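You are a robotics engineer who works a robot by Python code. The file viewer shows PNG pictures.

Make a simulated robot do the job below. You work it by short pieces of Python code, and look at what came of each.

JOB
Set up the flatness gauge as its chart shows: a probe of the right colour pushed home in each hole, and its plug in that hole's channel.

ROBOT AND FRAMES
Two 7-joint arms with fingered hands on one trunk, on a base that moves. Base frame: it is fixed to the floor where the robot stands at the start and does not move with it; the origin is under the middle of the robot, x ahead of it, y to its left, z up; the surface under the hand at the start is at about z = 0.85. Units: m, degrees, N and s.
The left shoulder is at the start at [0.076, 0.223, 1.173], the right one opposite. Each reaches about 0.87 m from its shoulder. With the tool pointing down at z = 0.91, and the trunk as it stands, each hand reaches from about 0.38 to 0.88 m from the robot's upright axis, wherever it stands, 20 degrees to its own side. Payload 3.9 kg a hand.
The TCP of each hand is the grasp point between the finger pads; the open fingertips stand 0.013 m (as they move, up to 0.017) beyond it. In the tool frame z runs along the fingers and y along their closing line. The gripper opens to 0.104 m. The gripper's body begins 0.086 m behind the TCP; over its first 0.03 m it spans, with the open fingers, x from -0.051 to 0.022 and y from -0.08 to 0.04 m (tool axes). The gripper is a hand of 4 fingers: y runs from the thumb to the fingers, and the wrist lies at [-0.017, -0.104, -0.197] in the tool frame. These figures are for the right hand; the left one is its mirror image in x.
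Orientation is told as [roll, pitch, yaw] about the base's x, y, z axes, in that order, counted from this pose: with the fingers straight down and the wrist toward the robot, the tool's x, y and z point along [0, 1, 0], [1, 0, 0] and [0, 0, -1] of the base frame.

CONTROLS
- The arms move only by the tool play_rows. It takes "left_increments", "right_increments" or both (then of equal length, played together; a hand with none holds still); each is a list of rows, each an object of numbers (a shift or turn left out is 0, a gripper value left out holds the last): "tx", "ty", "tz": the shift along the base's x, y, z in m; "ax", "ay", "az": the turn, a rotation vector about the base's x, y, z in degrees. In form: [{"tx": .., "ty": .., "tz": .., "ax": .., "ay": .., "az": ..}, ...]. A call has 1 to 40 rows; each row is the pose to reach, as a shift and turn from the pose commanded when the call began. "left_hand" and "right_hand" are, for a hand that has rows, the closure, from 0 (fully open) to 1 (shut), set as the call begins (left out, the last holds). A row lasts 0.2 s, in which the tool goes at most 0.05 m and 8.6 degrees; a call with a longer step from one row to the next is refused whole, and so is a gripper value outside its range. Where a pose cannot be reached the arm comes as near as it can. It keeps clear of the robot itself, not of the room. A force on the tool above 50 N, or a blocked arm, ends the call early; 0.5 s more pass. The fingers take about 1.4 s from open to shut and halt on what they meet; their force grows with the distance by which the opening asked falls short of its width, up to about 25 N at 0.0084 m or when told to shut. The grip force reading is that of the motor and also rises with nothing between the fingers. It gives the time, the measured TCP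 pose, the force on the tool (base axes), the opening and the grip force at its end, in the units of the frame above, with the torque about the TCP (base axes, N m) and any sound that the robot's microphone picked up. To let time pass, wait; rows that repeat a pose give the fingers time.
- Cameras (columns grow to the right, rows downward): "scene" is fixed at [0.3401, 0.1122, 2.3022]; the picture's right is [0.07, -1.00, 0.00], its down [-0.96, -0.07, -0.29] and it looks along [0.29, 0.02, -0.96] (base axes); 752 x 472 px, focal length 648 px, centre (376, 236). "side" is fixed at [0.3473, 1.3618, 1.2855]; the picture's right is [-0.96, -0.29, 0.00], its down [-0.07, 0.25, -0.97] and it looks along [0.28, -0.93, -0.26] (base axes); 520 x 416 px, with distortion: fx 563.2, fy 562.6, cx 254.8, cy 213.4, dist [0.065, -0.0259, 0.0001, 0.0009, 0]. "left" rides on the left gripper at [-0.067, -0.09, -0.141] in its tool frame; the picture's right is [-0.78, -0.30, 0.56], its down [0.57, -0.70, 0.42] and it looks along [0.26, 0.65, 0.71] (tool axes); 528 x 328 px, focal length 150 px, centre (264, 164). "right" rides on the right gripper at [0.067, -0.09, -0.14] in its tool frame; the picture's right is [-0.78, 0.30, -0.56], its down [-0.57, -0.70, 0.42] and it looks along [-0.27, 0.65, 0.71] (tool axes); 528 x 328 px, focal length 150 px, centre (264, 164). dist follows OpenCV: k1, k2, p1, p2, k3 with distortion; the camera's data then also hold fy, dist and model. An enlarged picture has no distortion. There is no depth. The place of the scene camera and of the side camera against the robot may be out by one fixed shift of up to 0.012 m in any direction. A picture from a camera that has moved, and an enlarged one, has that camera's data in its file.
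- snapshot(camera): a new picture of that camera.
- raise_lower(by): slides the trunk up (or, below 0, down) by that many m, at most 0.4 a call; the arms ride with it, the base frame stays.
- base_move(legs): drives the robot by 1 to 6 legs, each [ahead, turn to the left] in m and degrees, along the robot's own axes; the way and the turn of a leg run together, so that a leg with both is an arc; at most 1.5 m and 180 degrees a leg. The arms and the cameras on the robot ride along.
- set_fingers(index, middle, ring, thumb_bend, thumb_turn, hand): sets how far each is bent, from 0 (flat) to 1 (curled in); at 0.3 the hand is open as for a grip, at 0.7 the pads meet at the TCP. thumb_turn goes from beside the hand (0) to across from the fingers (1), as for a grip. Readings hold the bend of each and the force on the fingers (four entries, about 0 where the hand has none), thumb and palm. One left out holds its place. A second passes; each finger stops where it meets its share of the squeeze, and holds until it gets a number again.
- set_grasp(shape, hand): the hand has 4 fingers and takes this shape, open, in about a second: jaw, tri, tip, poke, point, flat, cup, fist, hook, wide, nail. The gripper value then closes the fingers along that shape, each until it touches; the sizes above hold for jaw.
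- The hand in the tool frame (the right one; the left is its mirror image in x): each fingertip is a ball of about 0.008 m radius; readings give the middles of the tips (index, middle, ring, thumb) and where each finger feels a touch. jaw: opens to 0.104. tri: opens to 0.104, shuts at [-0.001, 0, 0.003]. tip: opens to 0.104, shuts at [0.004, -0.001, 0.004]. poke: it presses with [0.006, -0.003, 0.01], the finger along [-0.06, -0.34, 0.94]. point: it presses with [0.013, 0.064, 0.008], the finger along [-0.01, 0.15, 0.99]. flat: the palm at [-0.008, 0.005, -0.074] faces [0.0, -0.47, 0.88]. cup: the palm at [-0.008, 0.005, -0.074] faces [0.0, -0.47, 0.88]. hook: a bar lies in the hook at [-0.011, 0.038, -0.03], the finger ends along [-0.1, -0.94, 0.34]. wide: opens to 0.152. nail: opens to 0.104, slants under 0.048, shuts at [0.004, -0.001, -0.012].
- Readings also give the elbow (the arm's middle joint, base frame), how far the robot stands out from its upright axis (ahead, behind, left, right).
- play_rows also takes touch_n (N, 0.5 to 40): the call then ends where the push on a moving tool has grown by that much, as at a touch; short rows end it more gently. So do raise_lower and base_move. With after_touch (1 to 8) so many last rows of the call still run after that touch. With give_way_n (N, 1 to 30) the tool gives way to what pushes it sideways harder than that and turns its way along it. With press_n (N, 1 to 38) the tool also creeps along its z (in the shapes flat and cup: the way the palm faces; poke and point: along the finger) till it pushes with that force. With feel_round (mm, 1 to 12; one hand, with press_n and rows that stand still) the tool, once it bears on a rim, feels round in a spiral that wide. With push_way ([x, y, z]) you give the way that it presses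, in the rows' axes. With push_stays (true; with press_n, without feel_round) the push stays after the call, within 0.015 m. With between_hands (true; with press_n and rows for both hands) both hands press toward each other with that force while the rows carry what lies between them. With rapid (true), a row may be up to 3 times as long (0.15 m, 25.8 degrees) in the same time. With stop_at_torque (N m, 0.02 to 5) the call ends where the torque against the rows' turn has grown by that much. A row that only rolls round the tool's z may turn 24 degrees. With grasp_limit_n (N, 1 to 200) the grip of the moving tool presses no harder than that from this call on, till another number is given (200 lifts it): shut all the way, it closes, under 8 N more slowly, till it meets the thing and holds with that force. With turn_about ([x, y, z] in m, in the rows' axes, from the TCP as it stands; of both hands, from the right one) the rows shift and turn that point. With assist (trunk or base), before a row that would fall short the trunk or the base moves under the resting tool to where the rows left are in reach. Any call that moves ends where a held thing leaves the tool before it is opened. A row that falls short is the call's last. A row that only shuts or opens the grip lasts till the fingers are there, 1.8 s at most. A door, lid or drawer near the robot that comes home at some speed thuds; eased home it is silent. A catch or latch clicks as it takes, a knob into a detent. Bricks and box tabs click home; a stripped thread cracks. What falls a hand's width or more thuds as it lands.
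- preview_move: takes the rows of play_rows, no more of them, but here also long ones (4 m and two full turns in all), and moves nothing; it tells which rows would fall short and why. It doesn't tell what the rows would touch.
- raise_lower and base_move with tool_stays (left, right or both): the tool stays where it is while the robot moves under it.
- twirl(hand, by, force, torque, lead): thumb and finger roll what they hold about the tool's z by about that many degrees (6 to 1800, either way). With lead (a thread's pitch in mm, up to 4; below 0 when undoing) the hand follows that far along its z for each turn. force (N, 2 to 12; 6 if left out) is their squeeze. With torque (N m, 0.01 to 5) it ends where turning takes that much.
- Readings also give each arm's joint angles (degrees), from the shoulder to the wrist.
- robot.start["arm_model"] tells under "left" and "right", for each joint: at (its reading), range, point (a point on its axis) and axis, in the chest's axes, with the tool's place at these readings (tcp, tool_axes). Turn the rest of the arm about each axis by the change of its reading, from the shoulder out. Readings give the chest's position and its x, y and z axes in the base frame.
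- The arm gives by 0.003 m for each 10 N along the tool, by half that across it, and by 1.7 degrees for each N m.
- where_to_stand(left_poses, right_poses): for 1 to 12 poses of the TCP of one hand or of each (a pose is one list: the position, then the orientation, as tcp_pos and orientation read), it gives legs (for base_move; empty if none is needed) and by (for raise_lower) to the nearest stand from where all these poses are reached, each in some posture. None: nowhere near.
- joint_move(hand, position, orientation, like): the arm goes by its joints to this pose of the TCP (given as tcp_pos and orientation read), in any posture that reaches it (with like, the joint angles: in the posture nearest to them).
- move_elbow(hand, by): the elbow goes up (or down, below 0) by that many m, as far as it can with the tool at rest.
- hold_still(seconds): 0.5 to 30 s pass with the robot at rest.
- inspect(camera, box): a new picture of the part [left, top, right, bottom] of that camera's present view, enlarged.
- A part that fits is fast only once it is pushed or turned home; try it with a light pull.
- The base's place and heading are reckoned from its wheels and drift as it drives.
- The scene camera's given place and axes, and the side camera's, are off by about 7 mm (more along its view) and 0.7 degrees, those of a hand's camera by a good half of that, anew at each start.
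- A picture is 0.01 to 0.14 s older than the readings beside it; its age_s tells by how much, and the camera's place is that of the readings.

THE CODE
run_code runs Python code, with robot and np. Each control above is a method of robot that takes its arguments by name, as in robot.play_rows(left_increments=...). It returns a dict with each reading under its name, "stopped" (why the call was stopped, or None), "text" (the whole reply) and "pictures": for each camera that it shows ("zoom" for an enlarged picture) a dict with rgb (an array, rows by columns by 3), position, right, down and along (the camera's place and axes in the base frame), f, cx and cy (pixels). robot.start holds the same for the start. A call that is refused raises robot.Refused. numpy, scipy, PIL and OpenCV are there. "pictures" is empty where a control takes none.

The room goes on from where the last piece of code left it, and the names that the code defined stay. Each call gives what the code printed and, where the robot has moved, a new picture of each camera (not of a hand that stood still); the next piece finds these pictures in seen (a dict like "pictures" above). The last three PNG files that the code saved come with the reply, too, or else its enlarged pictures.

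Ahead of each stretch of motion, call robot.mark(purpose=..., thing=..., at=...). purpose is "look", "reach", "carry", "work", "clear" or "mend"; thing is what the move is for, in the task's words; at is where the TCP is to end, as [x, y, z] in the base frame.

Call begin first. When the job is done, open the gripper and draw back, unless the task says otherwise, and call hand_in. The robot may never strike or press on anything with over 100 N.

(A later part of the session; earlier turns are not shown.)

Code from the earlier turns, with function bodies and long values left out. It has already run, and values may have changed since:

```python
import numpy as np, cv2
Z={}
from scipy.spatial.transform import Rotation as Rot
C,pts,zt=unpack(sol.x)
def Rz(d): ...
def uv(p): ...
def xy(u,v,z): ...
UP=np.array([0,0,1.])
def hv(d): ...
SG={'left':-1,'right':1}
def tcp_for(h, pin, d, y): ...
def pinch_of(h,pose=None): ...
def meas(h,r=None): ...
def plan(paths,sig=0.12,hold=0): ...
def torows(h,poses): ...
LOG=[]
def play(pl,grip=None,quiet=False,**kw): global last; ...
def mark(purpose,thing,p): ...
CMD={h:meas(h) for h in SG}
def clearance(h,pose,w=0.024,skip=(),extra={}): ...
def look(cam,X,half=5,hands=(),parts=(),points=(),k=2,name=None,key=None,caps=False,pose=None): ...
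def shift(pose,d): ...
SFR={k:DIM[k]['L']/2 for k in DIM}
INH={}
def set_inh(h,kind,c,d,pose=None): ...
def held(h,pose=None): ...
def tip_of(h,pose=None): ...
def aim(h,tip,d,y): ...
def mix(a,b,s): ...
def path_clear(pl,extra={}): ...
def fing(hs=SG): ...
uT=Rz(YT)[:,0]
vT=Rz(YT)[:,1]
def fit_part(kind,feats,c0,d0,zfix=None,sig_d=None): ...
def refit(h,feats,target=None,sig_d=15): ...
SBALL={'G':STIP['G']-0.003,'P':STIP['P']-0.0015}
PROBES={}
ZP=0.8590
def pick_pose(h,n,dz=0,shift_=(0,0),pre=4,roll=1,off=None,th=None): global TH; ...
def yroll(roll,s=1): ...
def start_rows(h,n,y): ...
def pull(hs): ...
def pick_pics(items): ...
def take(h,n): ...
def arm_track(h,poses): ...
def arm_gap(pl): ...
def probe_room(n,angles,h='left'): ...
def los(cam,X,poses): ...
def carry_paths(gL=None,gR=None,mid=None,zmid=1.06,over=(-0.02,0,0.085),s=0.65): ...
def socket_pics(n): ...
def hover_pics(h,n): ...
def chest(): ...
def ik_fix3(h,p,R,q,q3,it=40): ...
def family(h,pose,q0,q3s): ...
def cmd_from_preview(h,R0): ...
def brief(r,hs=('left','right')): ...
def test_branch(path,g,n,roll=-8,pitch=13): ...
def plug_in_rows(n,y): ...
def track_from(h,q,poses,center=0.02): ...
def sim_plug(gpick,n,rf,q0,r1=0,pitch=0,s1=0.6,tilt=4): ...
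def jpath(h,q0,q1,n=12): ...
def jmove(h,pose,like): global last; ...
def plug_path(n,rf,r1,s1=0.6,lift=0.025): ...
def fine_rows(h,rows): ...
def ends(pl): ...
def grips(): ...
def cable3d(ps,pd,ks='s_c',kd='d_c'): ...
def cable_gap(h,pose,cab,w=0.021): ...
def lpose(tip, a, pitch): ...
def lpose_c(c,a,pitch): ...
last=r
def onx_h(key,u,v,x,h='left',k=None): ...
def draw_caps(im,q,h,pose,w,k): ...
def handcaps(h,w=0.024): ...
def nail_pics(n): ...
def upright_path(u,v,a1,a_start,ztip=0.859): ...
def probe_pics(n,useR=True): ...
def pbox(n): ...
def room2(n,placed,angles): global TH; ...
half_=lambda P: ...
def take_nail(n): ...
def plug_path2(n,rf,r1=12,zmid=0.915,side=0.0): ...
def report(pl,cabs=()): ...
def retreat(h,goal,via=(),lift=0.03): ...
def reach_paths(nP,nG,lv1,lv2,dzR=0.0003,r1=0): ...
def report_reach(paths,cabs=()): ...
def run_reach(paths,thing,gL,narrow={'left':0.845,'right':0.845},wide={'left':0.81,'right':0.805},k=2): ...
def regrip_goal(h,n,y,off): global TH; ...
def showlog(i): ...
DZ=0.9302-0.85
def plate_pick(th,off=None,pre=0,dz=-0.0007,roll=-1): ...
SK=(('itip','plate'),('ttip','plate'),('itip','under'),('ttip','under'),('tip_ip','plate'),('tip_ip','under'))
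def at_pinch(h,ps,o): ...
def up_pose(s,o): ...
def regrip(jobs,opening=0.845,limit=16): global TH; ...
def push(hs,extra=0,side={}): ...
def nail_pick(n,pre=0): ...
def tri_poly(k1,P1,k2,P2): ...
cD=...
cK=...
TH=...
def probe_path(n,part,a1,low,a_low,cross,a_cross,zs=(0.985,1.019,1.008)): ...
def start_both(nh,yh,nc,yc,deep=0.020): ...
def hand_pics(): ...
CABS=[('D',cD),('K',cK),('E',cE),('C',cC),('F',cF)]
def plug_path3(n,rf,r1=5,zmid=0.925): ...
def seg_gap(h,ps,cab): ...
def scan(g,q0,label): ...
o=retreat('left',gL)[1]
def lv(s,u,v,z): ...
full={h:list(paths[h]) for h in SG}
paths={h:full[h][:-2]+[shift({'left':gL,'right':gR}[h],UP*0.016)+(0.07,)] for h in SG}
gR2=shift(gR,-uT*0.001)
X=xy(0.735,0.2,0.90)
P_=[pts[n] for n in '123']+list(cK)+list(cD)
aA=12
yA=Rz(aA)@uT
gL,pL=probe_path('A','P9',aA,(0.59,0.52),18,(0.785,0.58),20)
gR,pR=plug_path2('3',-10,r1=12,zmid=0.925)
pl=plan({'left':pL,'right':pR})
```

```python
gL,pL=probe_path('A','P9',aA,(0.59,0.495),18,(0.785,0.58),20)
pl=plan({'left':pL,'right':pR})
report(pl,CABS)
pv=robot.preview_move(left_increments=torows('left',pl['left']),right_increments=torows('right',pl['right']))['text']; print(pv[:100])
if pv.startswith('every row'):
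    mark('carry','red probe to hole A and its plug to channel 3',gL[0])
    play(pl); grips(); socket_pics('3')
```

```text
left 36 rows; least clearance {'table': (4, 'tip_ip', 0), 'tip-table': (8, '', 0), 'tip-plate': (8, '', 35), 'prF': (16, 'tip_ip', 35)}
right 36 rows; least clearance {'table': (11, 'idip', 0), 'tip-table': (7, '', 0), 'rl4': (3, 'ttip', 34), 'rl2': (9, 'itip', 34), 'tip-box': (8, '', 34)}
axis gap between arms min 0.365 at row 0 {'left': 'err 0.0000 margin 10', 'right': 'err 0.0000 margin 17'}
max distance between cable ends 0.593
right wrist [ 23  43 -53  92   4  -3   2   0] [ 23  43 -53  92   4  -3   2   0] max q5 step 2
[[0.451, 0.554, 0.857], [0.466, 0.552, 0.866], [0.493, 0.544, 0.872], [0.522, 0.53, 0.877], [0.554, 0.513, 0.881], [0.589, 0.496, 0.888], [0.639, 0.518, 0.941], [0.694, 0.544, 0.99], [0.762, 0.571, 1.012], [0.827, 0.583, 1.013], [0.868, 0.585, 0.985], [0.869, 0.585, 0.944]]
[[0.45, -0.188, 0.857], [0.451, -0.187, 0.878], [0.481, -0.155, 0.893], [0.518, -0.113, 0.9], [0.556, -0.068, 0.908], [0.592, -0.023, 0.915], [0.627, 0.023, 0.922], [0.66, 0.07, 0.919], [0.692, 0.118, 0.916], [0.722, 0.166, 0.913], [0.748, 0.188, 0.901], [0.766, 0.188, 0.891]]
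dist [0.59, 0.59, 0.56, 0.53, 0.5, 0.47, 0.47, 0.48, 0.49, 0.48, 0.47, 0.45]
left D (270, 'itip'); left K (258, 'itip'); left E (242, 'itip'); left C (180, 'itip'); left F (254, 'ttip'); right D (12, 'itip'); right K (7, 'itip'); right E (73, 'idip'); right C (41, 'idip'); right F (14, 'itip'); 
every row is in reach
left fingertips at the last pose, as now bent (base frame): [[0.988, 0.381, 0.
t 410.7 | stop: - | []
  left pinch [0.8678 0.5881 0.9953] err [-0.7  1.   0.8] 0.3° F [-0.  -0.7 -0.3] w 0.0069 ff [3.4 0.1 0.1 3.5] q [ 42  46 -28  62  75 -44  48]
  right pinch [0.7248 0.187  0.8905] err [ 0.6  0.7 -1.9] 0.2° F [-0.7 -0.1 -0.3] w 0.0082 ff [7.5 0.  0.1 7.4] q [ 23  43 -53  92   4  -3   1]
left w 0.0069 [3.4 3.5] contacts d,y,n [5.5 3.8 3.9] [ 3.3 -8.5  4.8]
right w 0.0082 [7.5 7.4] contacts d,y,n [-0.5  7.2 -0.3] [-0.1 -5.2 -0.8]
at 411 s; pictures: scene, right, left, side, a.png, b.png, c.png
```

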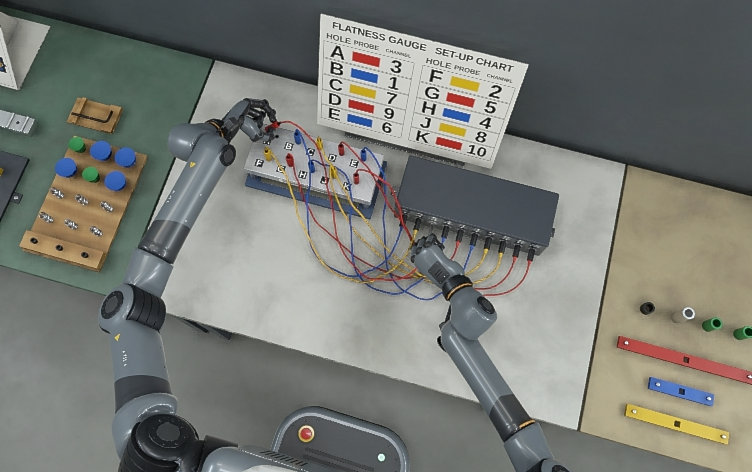

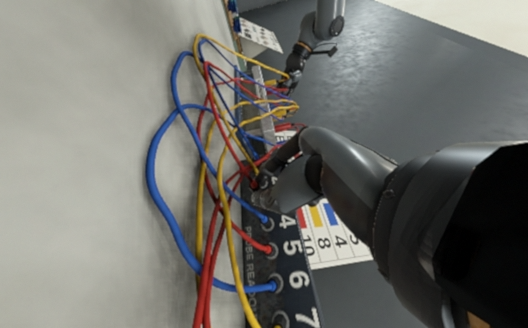

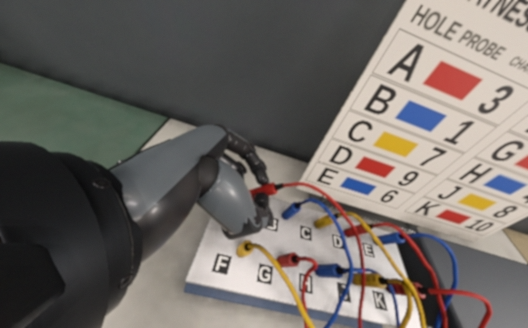

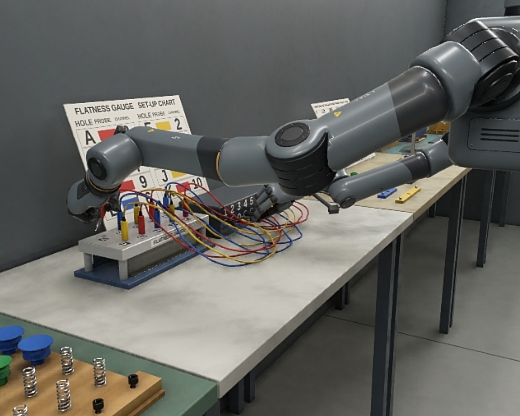

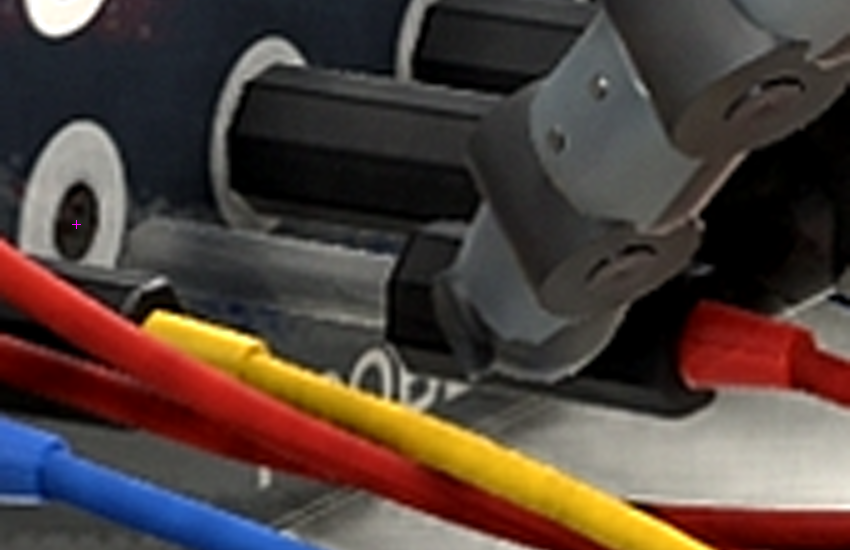

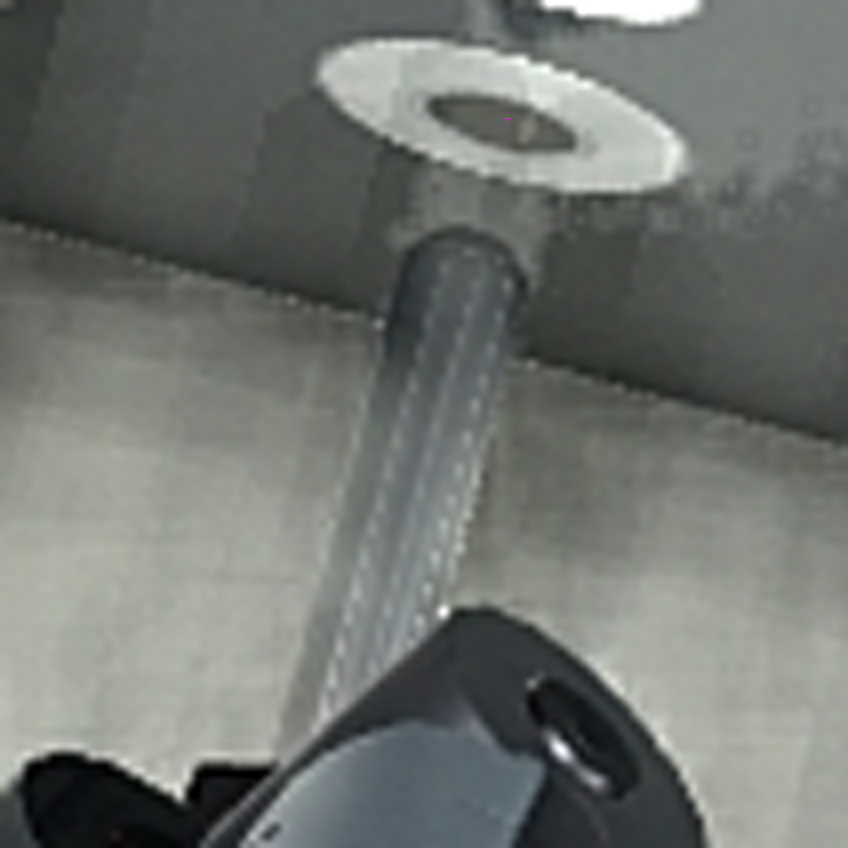

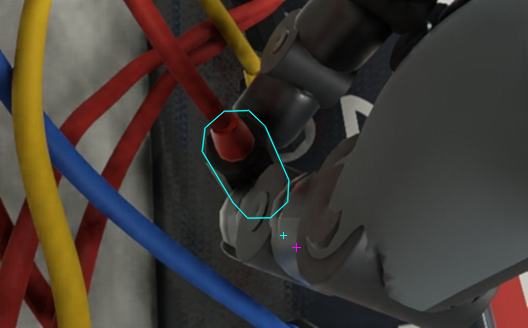

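```python
refit('right',[('s_kc',461,292,SBALL['G']),('s_kc',378,600,None),('d_kc',163,253,SBALL['G']),('d_kc',380,290,None),('d_kc',694,344,-SFR['G']),('r_k',234,142,-SFR['G'])],'3')
probe_pics('A')
```

```text
res mm [0.3 0.  0.1 0.  0.2 0.9]
right in hand: c [ 5.1  0.8 -5.1] d(deg y,n) [3.8 1.1]
dir uv [57.3  0.1  1.1] tip-target mm [-5.9 -0.  -1.4]
left-camera rows start at 656
at 411 s; pictures: a.png, b.png, c.png
```

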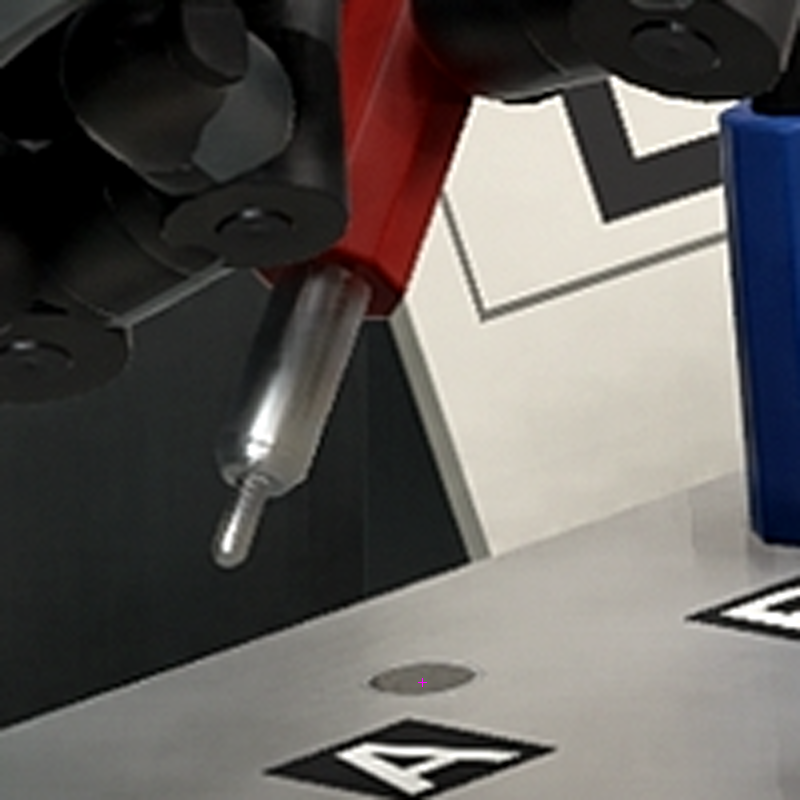

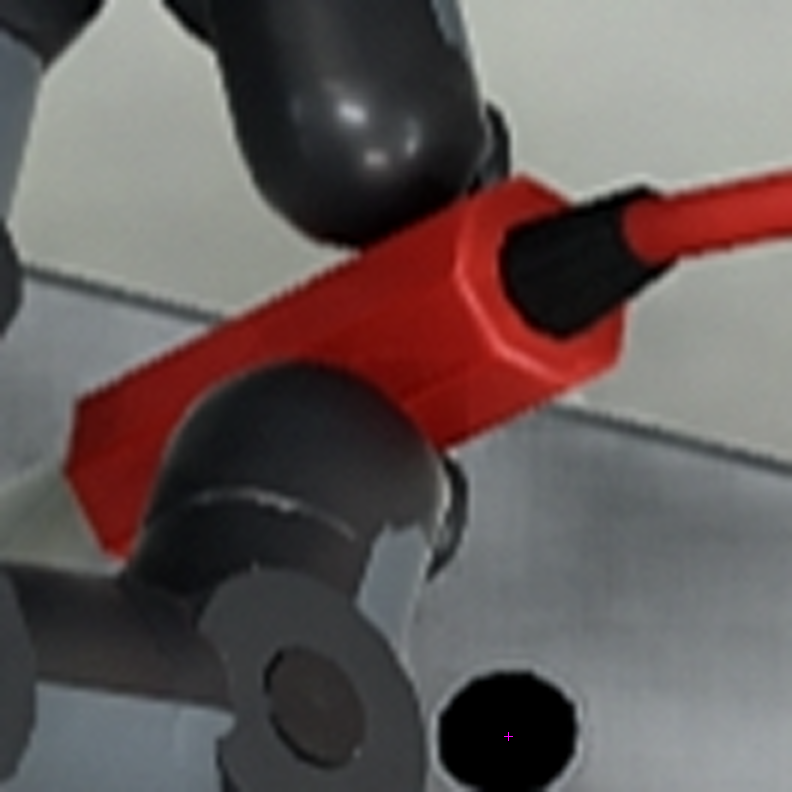

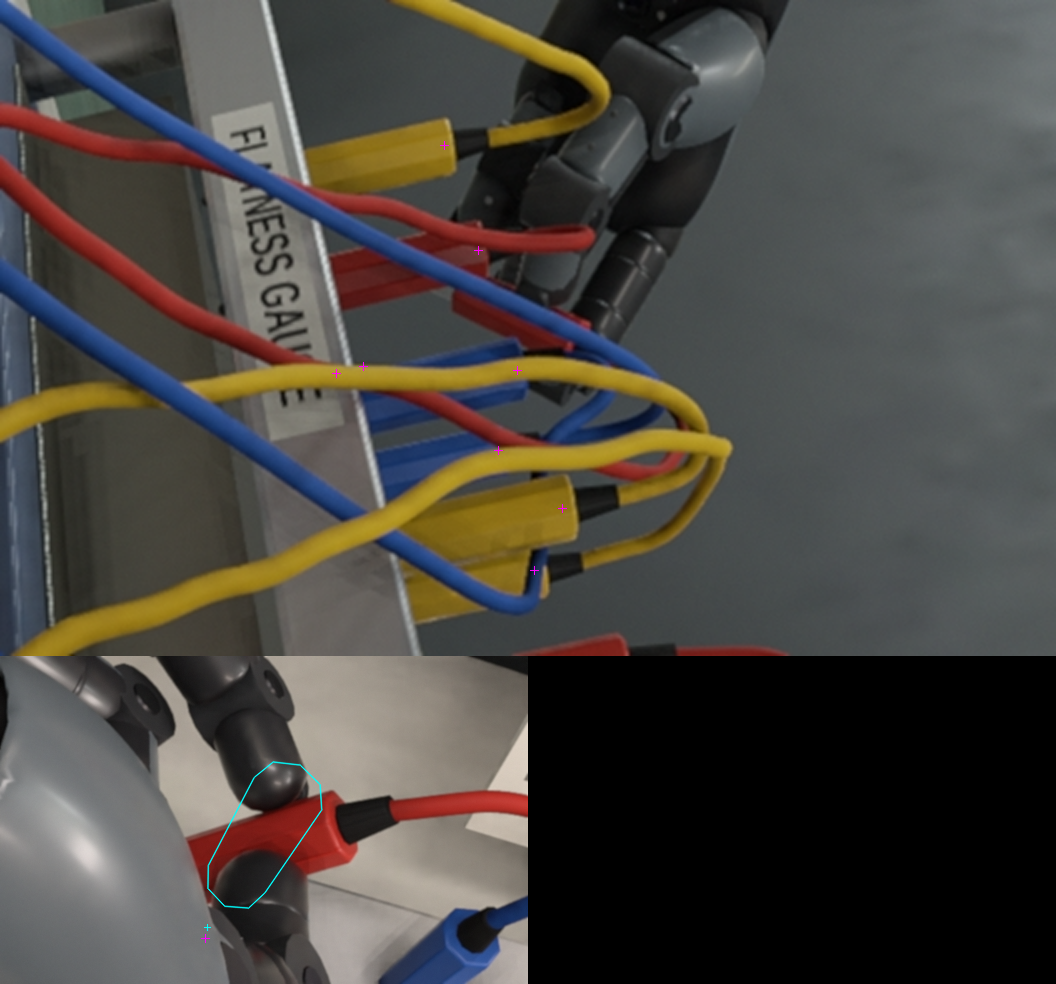

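```python
k,c0,d0,y=held('left'); o,_,_=pinch_of('left'); dg=Rot.from_rotvec(y*np.radians(35)).apply(d0)
if dg@vT<0: dg=Rot.from_rotvec(-y*np.radians(35)).apply(d0)
fe=[('d_hc',229,551,SBALL['P']),('d_hc',328,283,SFR['P']),('s_hc',541,280,-SFR['P']),('s_hc',120,490,None),('l_h',343,171,-SFR['P'])]
c,d,e=fit_part('P',fe,c0,dg,sig_d=30); print(e,uv(c),np.degrees(np.arcsin(uv(d))))
set_inh('left','P',c,d)
ps=meas('left'); T_=[ps[0]+ps[1]@np.array(t) for t in last['left_touch'] if t is not None]
n_=np.cross(y,d); n_*=np.sign(-n_@vT)
for t in T_: print('contact rel. probe: along %.1f, y %.1f, outward %.1f'%tuple(1000*np.array([(t-c)@d,(t-c)@y,(t-c)@n_])))
for i in (0,3):
    t=ps[0]+ps[1]@np.array(last['left_fingertips'][i]); print('tip rel. probe: along %.1f, y %.1f, outward %.1f'%tuple(1000*np.array([(t-c)@d,(t-c)@y,(t-c)@n_])))
prt=[('P',c,d,y)]
a=look('side',[c],5,parts=prt,k=2,name='a.png'); b=look('scene',[c],5,parts=prt,k=1,name='b.png'); c_=look('left',[c],14,parts=prt,k=2,name='c.png')
print(last['left_finger_force'],last['left_bend'])
```

```text
[0.1 0.5 0.1 0.4 0.5] [0.8659 0.587  0.9847] [-13.8945  45.1992 -41.488 ]
left in hand: c [ 9.7 -2.6 -1.5] d(deg y,n) [ -5.  -46.3]
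contact rel. probe: along -7.0, y 6.0, outward -1.6
contact rel. probe: along -7.9, y -6.4, outward -2.9
tip rel. probe: along -7.9, y 12.4, outward -8.3
tip rel. probe: along -4.2, y -13.0, outward -7.9
3.8 [0.75, 0.99, 1.0, 0.5, 1.0]
at 411 s; pictures: a.png, b.png, c.png
```

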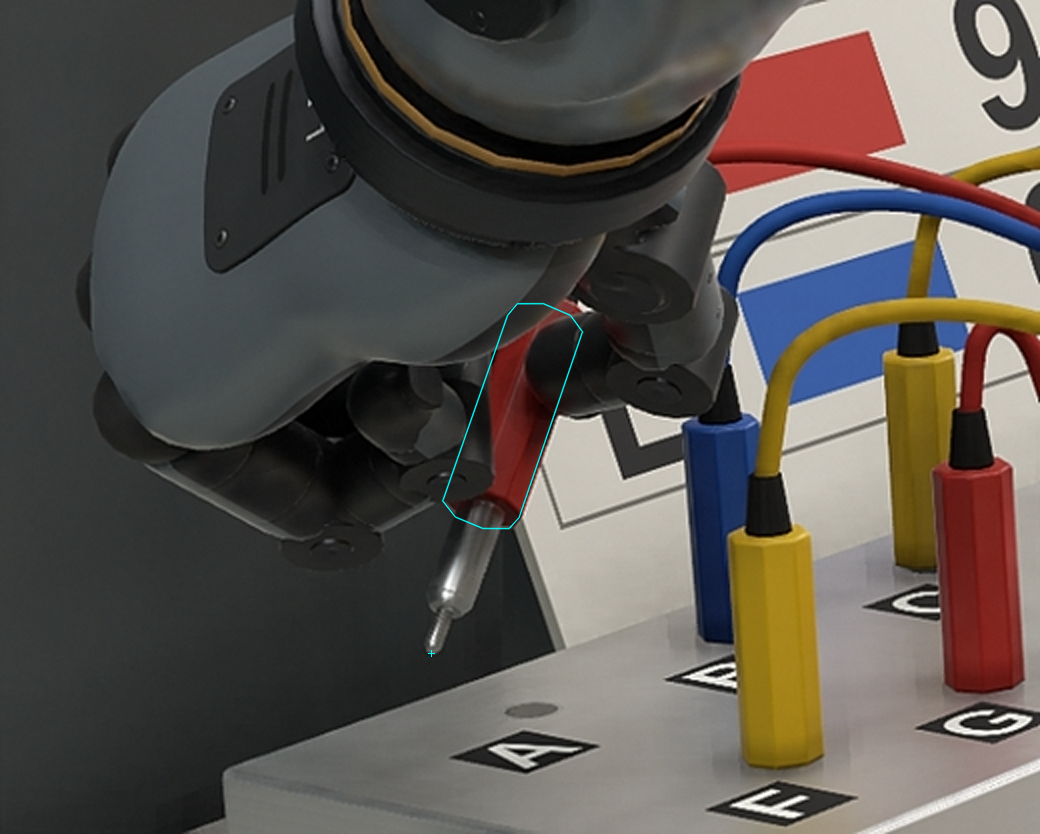

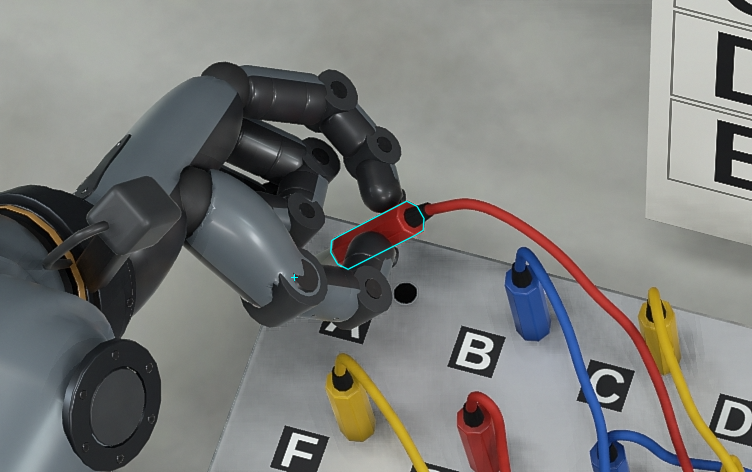

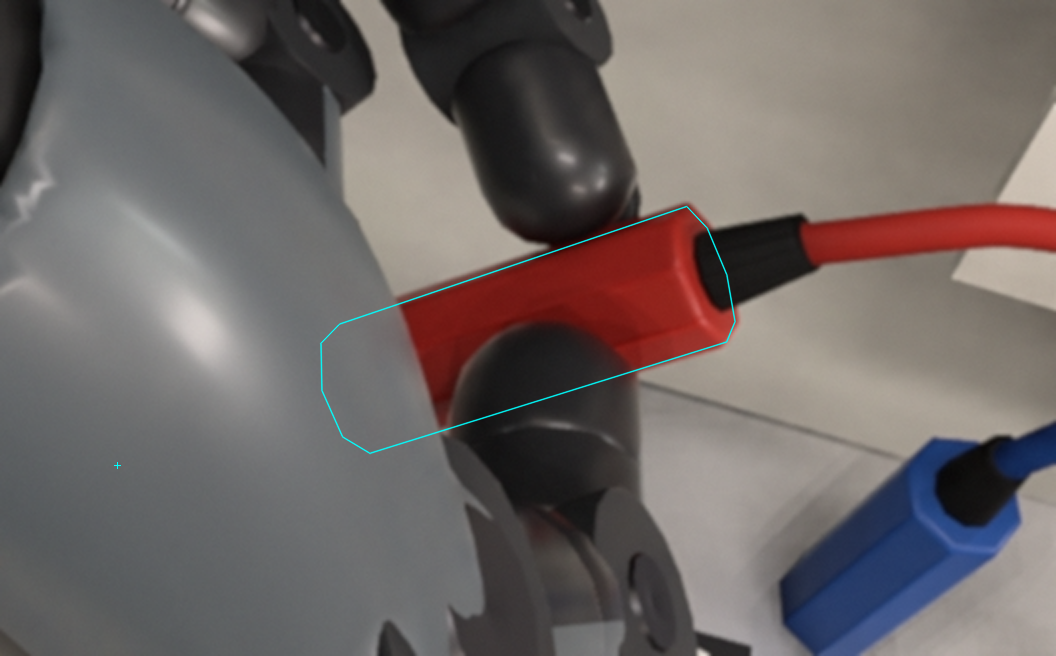

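```python
P3=lambda L:np.array([xy(*p) for p in L])
aF_=P3([(0.811,0.585,0.978),(0.810,0.583,0.992),(0.803,0.572,1.0),(0.79,0.555,0.998),(0.77,0.53,0.985)])
aG_=P3([(0.811,0.533,0.978),(0.811,0.533,0.99),(0.806,0.528,0.995),(0.795,0.522,0.975)])
aB_=P3([(0.869,0.533,0.978),(0.868,0.531,0.993),(0.86,0.52,1.002),(0.84,0.503,1.0),(0.81,0.49,0.985)])
def lay_pose(u,v,a,th,dz=-0.0007):
    global TH
    y=Rz(a)@uT; d=np.cross(UP,y); y=y*np.cos(np.radians(-1))-UP*np.sin(np.radians(-1))
    TH=th; g=tcp_for('left',xy(u,v,ZP+DZ+dz),d,y); TH=45; return g
res=[]
for th in (30,36,42):
  for a_ in (-50,-40,-30,-20,-10):
    for u_ in (0.845,0.855,0.865):
      for v_ in (0.58,0.59,0.60,0.607):
        dv=np.array([-np.sin(np.radians(a_)),np.cos(np.radians(a_))]); com=np.array([u_,v_])+dv*0.02; boot=np.array([u_,v_])-dv*0.021
        edge=min(0.891-com[0],0.636-com[1]); 
        if edge<0.013: continue
        g=lay_pose(u_,v_,a_,th); cl=clearance('left',g,0.019,skip=SK+(('thumb','plate'),('idx','plate'),('idip','plate')),extra=PROBES)
        cg=min(cable_gap('left',g,c,0.019)[0] for c in (aF_,aG_,aB_))
        m=min([v[0] for k,v in cl.items() if k not in('under',)]+[20])
        res.append((min(m,cg+4),m,cg,th,a_,u_,v_,round(edge*1000),cl))
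for th in (30,36,42):
    for r in sorted([r for r in res if r[3]==th],key=lambda r:-r[0])[:6]: print(r)
```

```text
(4, 7, 0, 30, -50, 0.855, 0.607, 16, {'prF': (7, 'thumb'), 'prB': (18, 'idx')})
(1, 1, -2, 30, -50, 0.855, 0.6, 21, {'prF': (1, 'thumb'), 'prB': (11, 'idx')})
(0, 0, -3, 30, -50, 0.845, 0.59, 31, {'prG': (15, 'palm'), 'prF': (0, 'thumb'), 'prB': (1, 'idx')})
(0, 10, -4, 30, -50, 0.845, 0.607, 16, {'prF': (10, 'thumb'), 'prB': (18, 'idx')})
(0, 0, -3, 30, -40, 0.845, 0.6, 21, {'prF': (0, 'thumb'), 'prB': (13, 'idx')})
(0, 4, -4, 30, -40, 0.845, 0.607, 14, {'prF': (4, 'thumb'), 'prB': (20, 'idx')})
(-1, 0, -5, 36, -40, 0.845, 0.59, 31, {'prG': (9, 'palm'), 'prF': (0, 'thumb'), 'prB': (1, 'idx')})
(-3, 1, -7, 36, -40, 0.845, 0.6, 21, {'prG': (13, 'palm'), 'prF': (1, 'thumb'), 'prB': (10, 'idx')})
(-4, -1, -8, 36, -50, 0.845, 0.59, 31, {'prG': (8, 'palm'), 'prF': (1, 'thumb'), 'prB': (-1, 'idx')})
(-4, -2, -8, 36, -30, 0.845, 0.6, 19, {'prG': (13, 'palm'), 'prF': (-2, 'thumb'), 'prB': (10, 'idx')})
(-5, -2, -9, 36, -50, 0.855, 0.6, 21, {'prG': (16, 'palm'), 'prF': (-2, 'thumb'), 'prB': (8, 'idx')})
(-5, 3, -9, 36, -50, 0.855, 0.607, 16, {'prF': (3, 'thumb'), 'prB': (15, 'idx')})
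(-2, -2, -5, 42, -20, 0.845, 0.6, 17, {'prG': (5, 'palm'), 'prF': (-2, 'thumb'), 'prB': (5, 'idx')})
(-3, -2, -7, 42, -30, 0.845, 0.59, 29, {'prG': (3, 'palm'), 'prF': (-1, 'thumb'), 'prB': (-2, 'idx')})
(-4, 0, -8, 42, -30, 0.845, 0.6, 19, {'prG': (5, 'palm'), 'prF': (0, 'thumb'), 'prB': (7, 'idx')})
(-5, -1, -9, 42, -40, 0.845, 0.59, 31, {'prG': (2, 'palm'), 'prF': (2, 'thumb'), 'prB': (-1, 'idx')})
(-5, -5, -7, 42, -10, 0.845, 0.6, 16, {'prG': (1, 'thumb'), 'prF': (-5, 'thumb'), 'prB': (5, 'palm')})
(-6, -6, -9, 42, -20, 0.845, 0.59, 27, {'prG': (1, 'thumb'), 'prF': (-6, 'tip_ip'), 'prB': (-3, 'idx')})
at 411 s; pictures: none, as the robot has not moved
```

```python
res=[]
for th in (24,27,30):
  for a_ in (-45,-35,-25,-18,-12):
    for u_ in (0.85,0.858,0.865,0.869,0.873):
      for v_ in (0.566,0.57,0.574,0.58,0.59,0.60,0.607):
        dv=np.array([-np.sin(np.radians(a_)),np.cos(np.radians(a_))]); com=np.array([u_,v_])+dv*0.02; boot=np.array([u_,v_])-dv*0.021
        edge=min(0.891-com[0],0.636-com[1]); 
        if edge<0.013: continue
        g=lay_pose(u_,v_,a_,th); cl=clearance('left',g,0.019,skip=SK+(('thumb','plate'),('idx','plate'),('idip','plate')),extra=PROBES)
        cg=[cable_gap('left',g,c,0.019)[0] for c in (aF_,aG_,aB_)]
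        m=min([v[0] for k,v in cl.items() if k not in('under',)]+[20])
        res.append((m,cg,th,a_,u_,v_,round(edge*1000),round(np.linalg.norm(boot-uv(pts['B'])[:2])*1000),cl))
for th in (24,27,30):
    for grp in (lambda r:r[5]<0.585,lambda r:r[5]>0.585):
        for r in sorted([r for r in res if r[2]==th and grp(r)],key=lambda r:-r[0])[:4]: print(r)
```

```text
(4, [8, 10, 3], 24, -12, 0.873, 0.574, 14, 20, {'prG': (6, 'thumb'), 'prF': (4, 'thumb'), 'prB': (14, 'palm')})
(3, [7, 9, 2], 24, -12, 0.869, 0.574, 18, 21, {'prG': (4, 'thumb'), 'prF': (3, 'thumb'), 'prB': (13, 'palm')})
(2, [6, 5, -1], 24, -18, 0.865, 0.57, 20, 20, {'prG': (3, 'thumb'), 'prF': (2, 'thumb'), 'prB': (10, 'idx')})
(2, [6, 7, -1], 24, -18, 0.869, 0.57, 16, 18, {'prG': (4, 'thumb'), 'prF': (2, 'thumb'), 'prB': (13, 'palm')})
(9, [6, 36, 27], 24, -45, 0.85, 0.607, 15, 68, {'prF': (9, 'thumb')})
(9, [7, 39, 28], 24, -45, 0.858, 0.607, 15, 64, {'prF': (9, 'thumb')})
(3, [3, 30, 20], 24, -45, 0.85, 0.6, 22, 62, {'prF': (3, 'thumb'), 'prB': (15, 'idx')})
(3, [1, 34, 21], 24, -45, 0.858, 0.6, 19, 58, {'prF': (3, 'thumb'), 'prB': (15, 'idx')})
(3, [7, 7, -1], 27, -12, 0.873, 0.574, 14, 20, {'prG': (3, 'thumb'), 'prF': (6, 'thumb'), 'prB': (12, 'palm')})
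(1, [4, 1, -8], 27, -25, 0.865, 0.566, 18, 19, {'prG': (1, 'thumb'), 'prF': (1, 'thumb'), 'prB': (5, 'idx')})
(1, [3, 4, -7], 27, -25, 0.869, 0.566, 14, 16, {'prG': (1, 'thumb'), 'prF': (1, 'thumb'), 'prB': (8, 'idx')})
(1, [5, 4, -4], 27, -18, 0.869, 0.57, 16, 18, {'prG': (1, 'thumb'), 'prF': (3, 'thumb'), 'prB': (11, 'palm')})
(7, [2, 32, 26], 27, -45, 0.85, 0.607, 15, 68, {'prF': (7, 'thumb')})
(6, [4, 35, 26], 27, -45, 0.858, 0.607, 15, 64, {'prF': (6, 'thumb')})
(1, [0, 26, 19], 27, -45, 0.85, 0.6, 22, 62, {'prF': (1, 'thumb'), 'prB': (13, 'idx')})
(0, [-2, 29, 19], 27, -45, 0.858, 0.6, 19, 58, {'prF': (0, 'thumb'), 'prB': (13, 'idx')})
(2, [4, 4, -2], 30, -12, 0.873, 0.58, 14, 26, {'prG': (5, 'thumb'), 'prF': (2, 'thumb'), 'prB': (10, 'palm')})
(1, [2, 4, -6], 30, -18, 0.869, 0.574, 16, 22, {'prG': (1, 'thumb'), 'prF': (1, 'thumb'), 'prB': (9, 'palm')})
(1, [3, 5, -2], 30, -12, 0.869, 0.58, 18, 27, {'prG': (3, 'thumb'), 'prF': (1, 'thumb'), 'prB': (9, 'palm')})
(1, [7, 3, -5], 30, -12, 0.873, 0.574, 14, 20, {'prG': (1, 'thumb'), 'prF': (7, 'thumb'), 'prB': (10, 'palm')})
(5, [-2, 28, 25], 30, -45, 0.85, 0.607, 15, 68, {'prF': (5, 'thumb'), 'prB': (18, 'idx')})
(3, [1, 31, 24], 30, -45, 0.858, 0.607, 15, 64, {'prF': (3, 'thumb'), 'prB': (18, 'idx')})
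(0, [-3, 22, 18], 30, -45, 0.85, 0.6, 22, 62, {'prF': (0, 'thumb'), 'prB': (12, 'idx')})
(-2, [-4, 25, 17], 30, -45, 0.858, 0.6, 19, 58, {'prF': (-2, 'thumb'), 'prB': (11, 'idx')})
at 411 s; pictures: none, as the robot has not moved
```

```python
gS=lay_pose(0.872,0.5755,-12,26.5)
print(clearance('left',gS,0.019,skip=SK,extra=PROBES))
def lv(s,u,v,z): return at_pinch('left',mix(CMD['left'],gS,s),xy(u,v,z))
wp=[lv(0.4,0.870,0.584,0.993)+(0.08,30),lv(0.78,0.871,0.579,0.985)+(0.08,30),shift(gS,UP*0.03)+(0.06,30),shift(gS,UP*0.012)+(0.04,)]
pl=plan({'left':wp})
for ps in pl['left']: print(np.round(uv(pinch_of('left',ps)[0]),3),np.round(uv(tip_of('left',ps)),3),clearance('left',ps,0.008,skip=SK,extra=PROBES),[cable_gap('left',ps,c,0.008)[0] for c in (aF_,aG_,aB_)])
tr=arm_gap({'left':pl['left']+[gS]})
print(np.round(track_from('left',last['left_joint angles'],fine_rows('left',pl['left']+[gS]),0.0)[-1]))
print(robot.preview_move(left_increments=torows('left',pl['left']+[gS]))['text'][:60])
```

```text
{'plate': (4, 'thumb'), 'prG': (4, 'thumb'), 'prF': (4, 'thumb'), 'prB': (12, 'palm')}
[0.869 0.587 0.994] [0.854 0.622 0.953] {'prF': (18, 'tip_ip')} [17, 49, 47]
[0.869 0.587 0.994] [0.855 0.624 0.955] {'prF': (18, 'tip_ip')} [17, 49, 47]
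[0.869 0.586 0.994] [0.857 0.627 0.959] {'prF': (18, 'tip_ip')} [17, 48, 47]
[0.869 0.586 0.994] [0.858 0.63  0.963] {'prF': (18, 'tip_ip')} [18, 48, 46]
[0.87  0.585 0.994] [0.859 0.633 0.967] {'prF': (18, 'tip_ip')} [18, 47, 46]
[0.87  0.585 0.993] [0.861 0.635 0.971] {'prF': (18, 'tip_ip')} [18, 47, 46]
[0.87  0.584 0.993] [0.862 0.636 0.976] {'prF': (18, 'tip_ip')} [18, 46, 45]
[0.87  0.583 0.992] [0.864 0.637 0.98 ] {'prF': (18, 'tip_ip')} [18, 45, 45]
[0.87  0.582 0.99 ] [0.865 0.637 0.984] {'prF': (17, 'tip_ip')} [19, 44, 43]
[0.871 0.581 0.989] [0.867 0.637 0.987] {'prF': (17, 'tip_ip')} [19, 44, 42]
[0.871 0.58  0.987] [0.868 0.636 0.991] {'prF': (16, 'tip_ip')} [17, 41, 41]
[0.871 0.579 0.985] [0.87  0.634 0.994] {'prF': (16, 'tip_ip')} [15, 37, 39]
[0.871 0.578 0.981] [0.871 0.632 0.996] {'prF': (15, 'tip_ip')} [12, 31, 37]
[0.872 0.577 0.976] [0.873 0.629 0.995] {'prF': (14, 'tip_ip')} [9, 25, 36]
[0.872 0.576 0.97 ] [0.874 0.626 0.994] {'prF': (12, 'thumb')} [8, 20, 30]
[0.872 0.576 0.964] [0.875 0.625 0.99 ] {'prG': (15, 'thumb'), 'prF': (11, 'thumb')} [9, 17, 22]
[0.872 0.576 0.956] [0.875 0.625 0.983] {'prG': (12, 'thumb'), 'prF': (7, 'thumb')} [10, 14, 15]
[0.872 0.576 0.951] [0.875 0.625 0.978] {'plate': (18, 'thumb'), 'prG': (10, 'thumb'), 'prF': (5, 'thumb')} [11, 13, 11]
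[0.872 0.576 0.95 ] [0.875 0.625 0.977] {'plate': (17, 'thumb'), 'prG': (9, 'thumb'), 'prF': (5, 'thumb')} [11, 13, 10]
axis gap between arms min 0.376 at row 19 {'left': 'err 0.0000 margin 57', 'right': 'err 0.0000 margin 52'}
[ 53.  40. -64.  59.  13. -53.  53.   0.]
every row is in reach
left fingertips at the last pose, as n
at 411 s; pictures: scene, side
```

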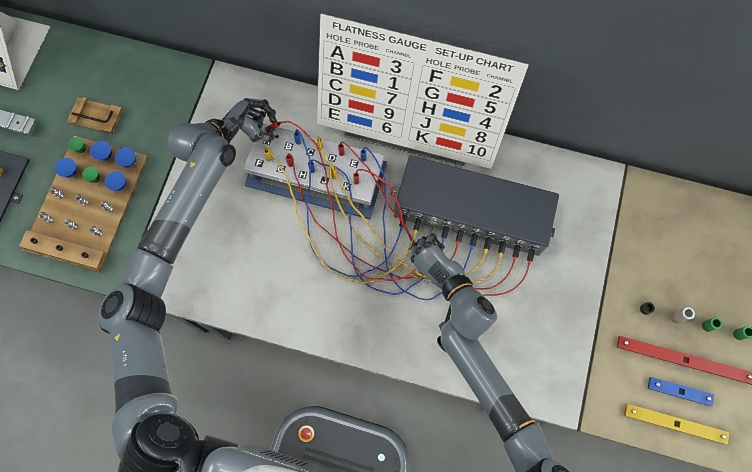

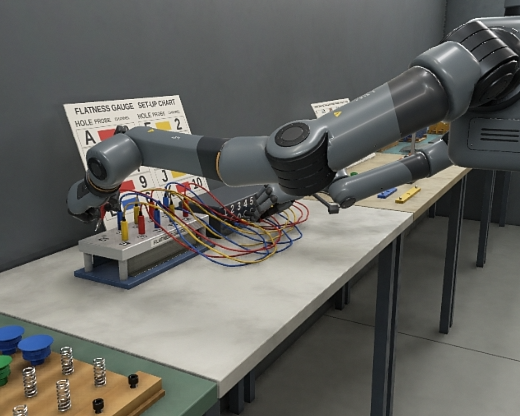

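```python
wp=[lv(0.35,0.869,0.584,0.984)+(0.08,32),lv(0.75,0.870,0.579,0.974)+(0.08,32),shift(gS,UP*0.022)+(0.06,32),shift(gS,UP*0.013)+(0.04,)]
pl=plan({'left':wp})
path_clear(pl,PROBES); print([min(cable_gap('left',ps,c,0.008)[0] for ps in pl['left']) for c in (aF_,aG_,aB_)])
mark('mend','lay the tilted red probe on the plate for a new grip',gS[0])
play(pl)
grips(); showlog(len(LOG)-1)
X=xy(0.872,0.585,0.945)
a=look('side',[X],8,hands=['left'],k=2,name='a.png',key='d_m2'); b=look('scene',[X],7,k=1,name='b.png',key='s_m2'); Z['s_m2']['k']=1; c_=look('left',[X],35,hands=['left'],k=2,name='c.png',key='l_m2')
```

```text
left 17 rows; least clearance {'prF': (5, 'thumb', 15), 'prG': (9, 'thumb', 15), 'plate': (13, 'ttip', 16)}
[6, 13, 11]
t 414.7 | stop: - | []
  left pinch [0.8713 0.5756 0.9537] err [-0.6  0.1  2.2] 0.3° F [ 0.8 -0.3  2.8] w 0.0069 ff [7.5 0.  0.1 6.6] q [ 53  42 -63  62  14 -55  52]
left w 0.0069 [7.5 6.6] contacts d,y,n [2.3 5.  4.2] [ 4.4 -9.4  5.5]
right w 0.0088 [7.8 7.3] contacts d,y,n [-0.3  6.4 -1.4] [ 0.2 -5.6 -1.2]
147 t 414.7 pinch [0.8713 0.5756 0.9537] w 0.0069 ff 7.5 6.6 F [ 0.8 -0.3  2.8] touch [[0.8765, 0.5754, 0.9491], [0.8628, 0.58, 0.9469]] tips [-0.0074, 0.0094, -0.0118] [0.0023, -0.0152, -0.013]
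at 415 s; pictures: scene, left, side, a.png, b.png, c.png
```

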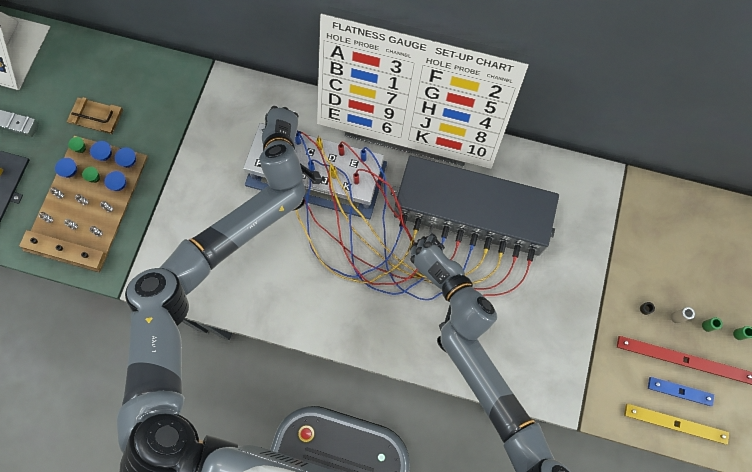

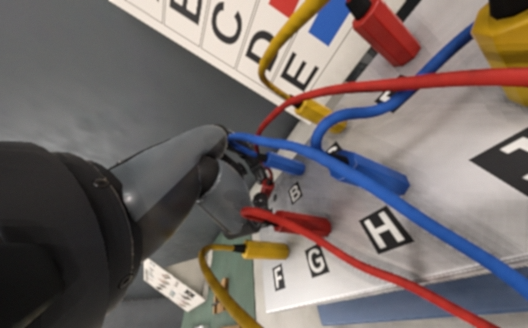

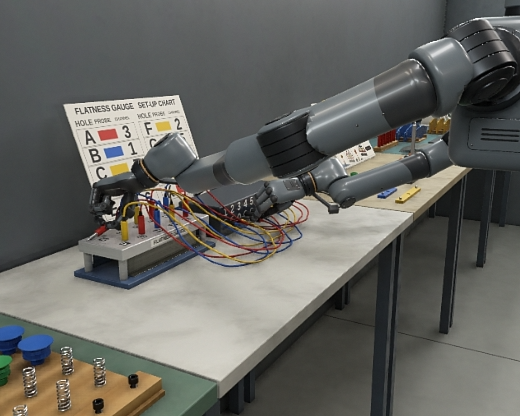

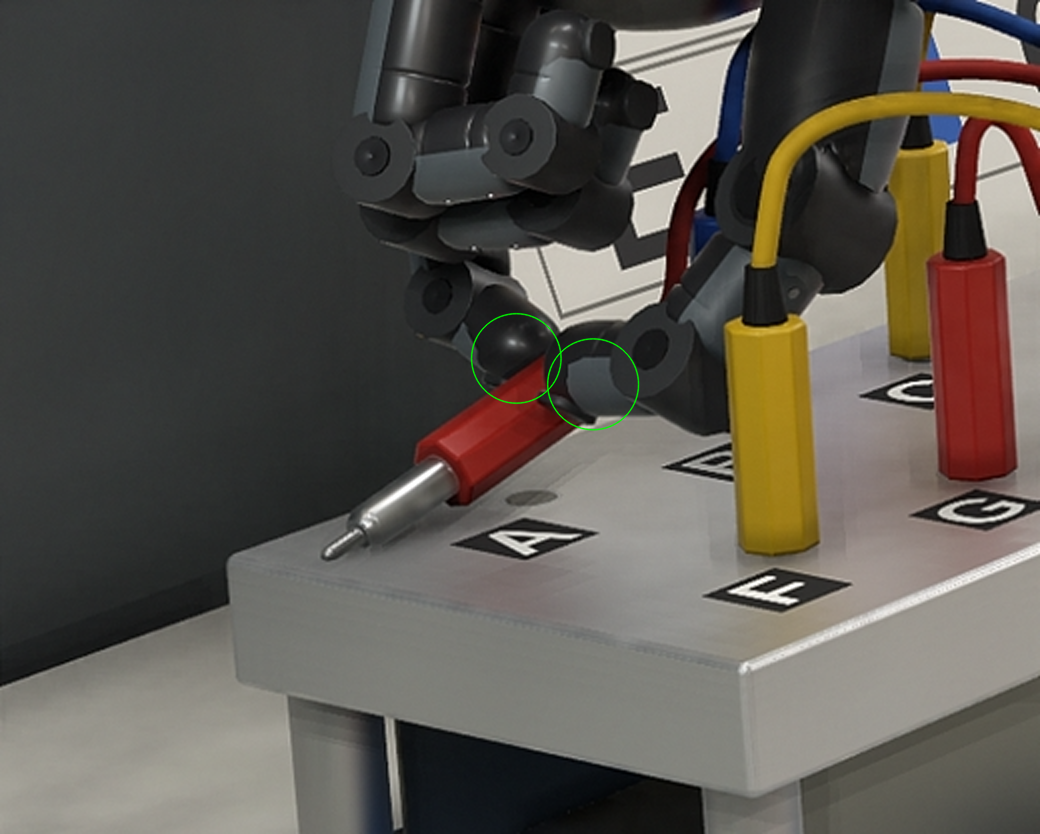

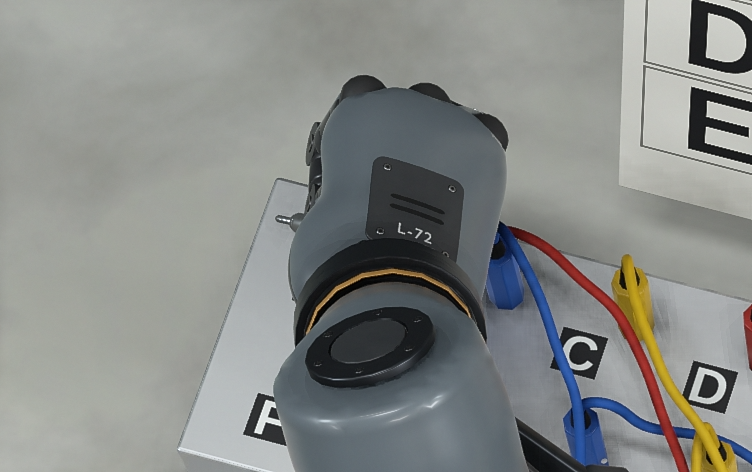

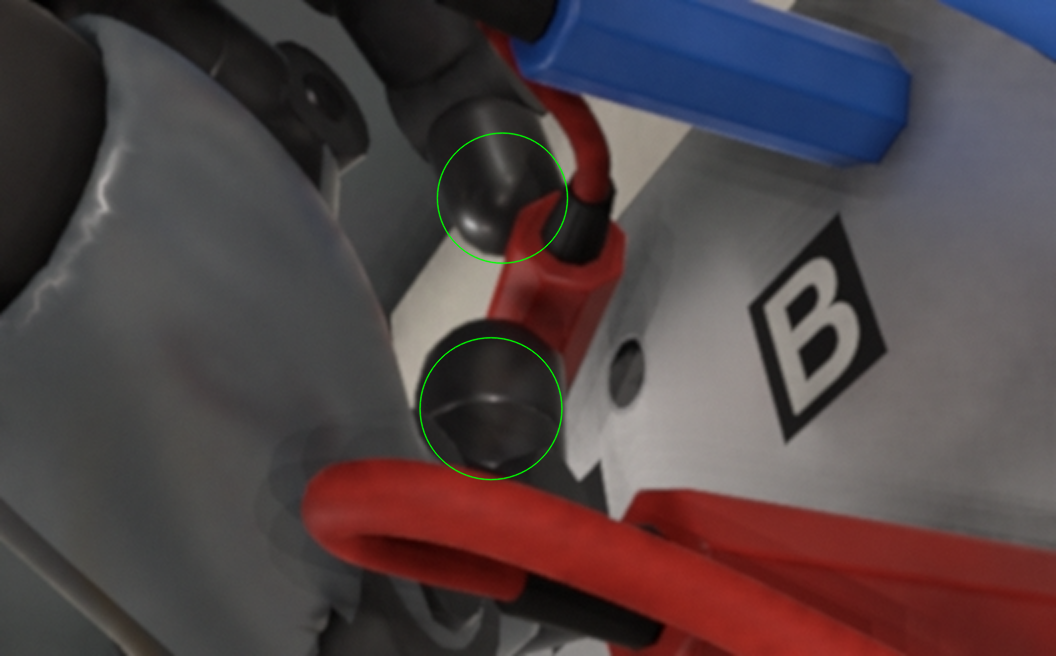

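```python
yS=pinch_of('left',gS)[2]
gA=shift(gS,yS*0.0015+UP*0.0045)
play({'left':[mix(CMD['left'],gA,s) for s in (0.4,0.8,1,1)]},touch_n=8); showlog(len(LOG)-1)
if not last['stopped']:
    INH.pop('left'); gB=shift(gS,-UP*0.0012-yS*0.0003)
    play({'left':[CMD['left'],mix(gA,gB,0.4),mix(gA,gB,0.8),gB,gB]},{'left':0.83}); showlog(len(LOG)-1)
fing()
a=look('side',[X],8,hands=['left'],k=2,name='a.png',key='d_m2'); b=look('scene',[X],7,k=1,name='b.png',key='s_m2'); Z['s_m2']['k']=1; c_=look('left',[X],35,hands=['left'],k=2,name='c.png',key='l_m2')
```

```text
t 416.1 | stop: - | []
  left pinch [0.8739 0.575  0.9445] err [ 0.4 -0.2  1.4] 0.3° F [-0.2  0.2  1.4] w 0.0068 ff [4.5 0.  0.  4. ] q [ 53  40 -63  60  14 -53  53]
148 t 416.1 pinch [0.8739 0.575  0.9445] w 0.0068 ff 4.5 4.0 F [-0.2  0.2  1.4] touch [[0.879, 0.5734, 0.9394], [0.8658, 0.5807, 0.9377]] tips [-0.0083, 0.0097, -0.0114] [0.0004, -0.0147, -0.013] 
t 418.0 | stop: - | []
  left pinch [0.8724 0.5754 0.939 ] err [ 0.7 -0.2  1.6] 0.3° F [ 0.3 -0.9  2.7] w 0.0187 ff [0.1 0.1 0.  2.8] q [ 52  40 -63  60  14 -53  53]
149 t 418.0 pinch [0.8724 0.5754 0.939 ] w 0.0187 ff 0.1 2.8 F [ 0.3 -0.9  2.7] touch [[0.8542, 0.5784, 0.9281]] tips [-0.0093, 0.0163, -0.0124] [0.0007, -0.017, -0.0136] 
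left [[-0.0093, 0.0163, -0.0124], [0.0007, -0.017, -0.0136]] touch [None, None, None, [-0.004, -0.0201, -0.0042]] [0.1, 0.1, 0.0, 0.0, 2.8, 0.1] [0.72, 0.93, 0.95, 0.5, 1.0]
right [[0.0076, 0.0111, 0.0035], [-0.0007, -0.0111, 0.0017]] touch [[0.0068, 0.0059, 0.005], None, None, [0.0025, -0.0065, 0.004]] [7.8, 0.0, 0.0, 0.1, 7.2, 0.1] [0.68, 1.0, 1.0, 0.67, 1.0]
at 418 s; pictures: scene, left, side, a.png, b.png, c.png
```

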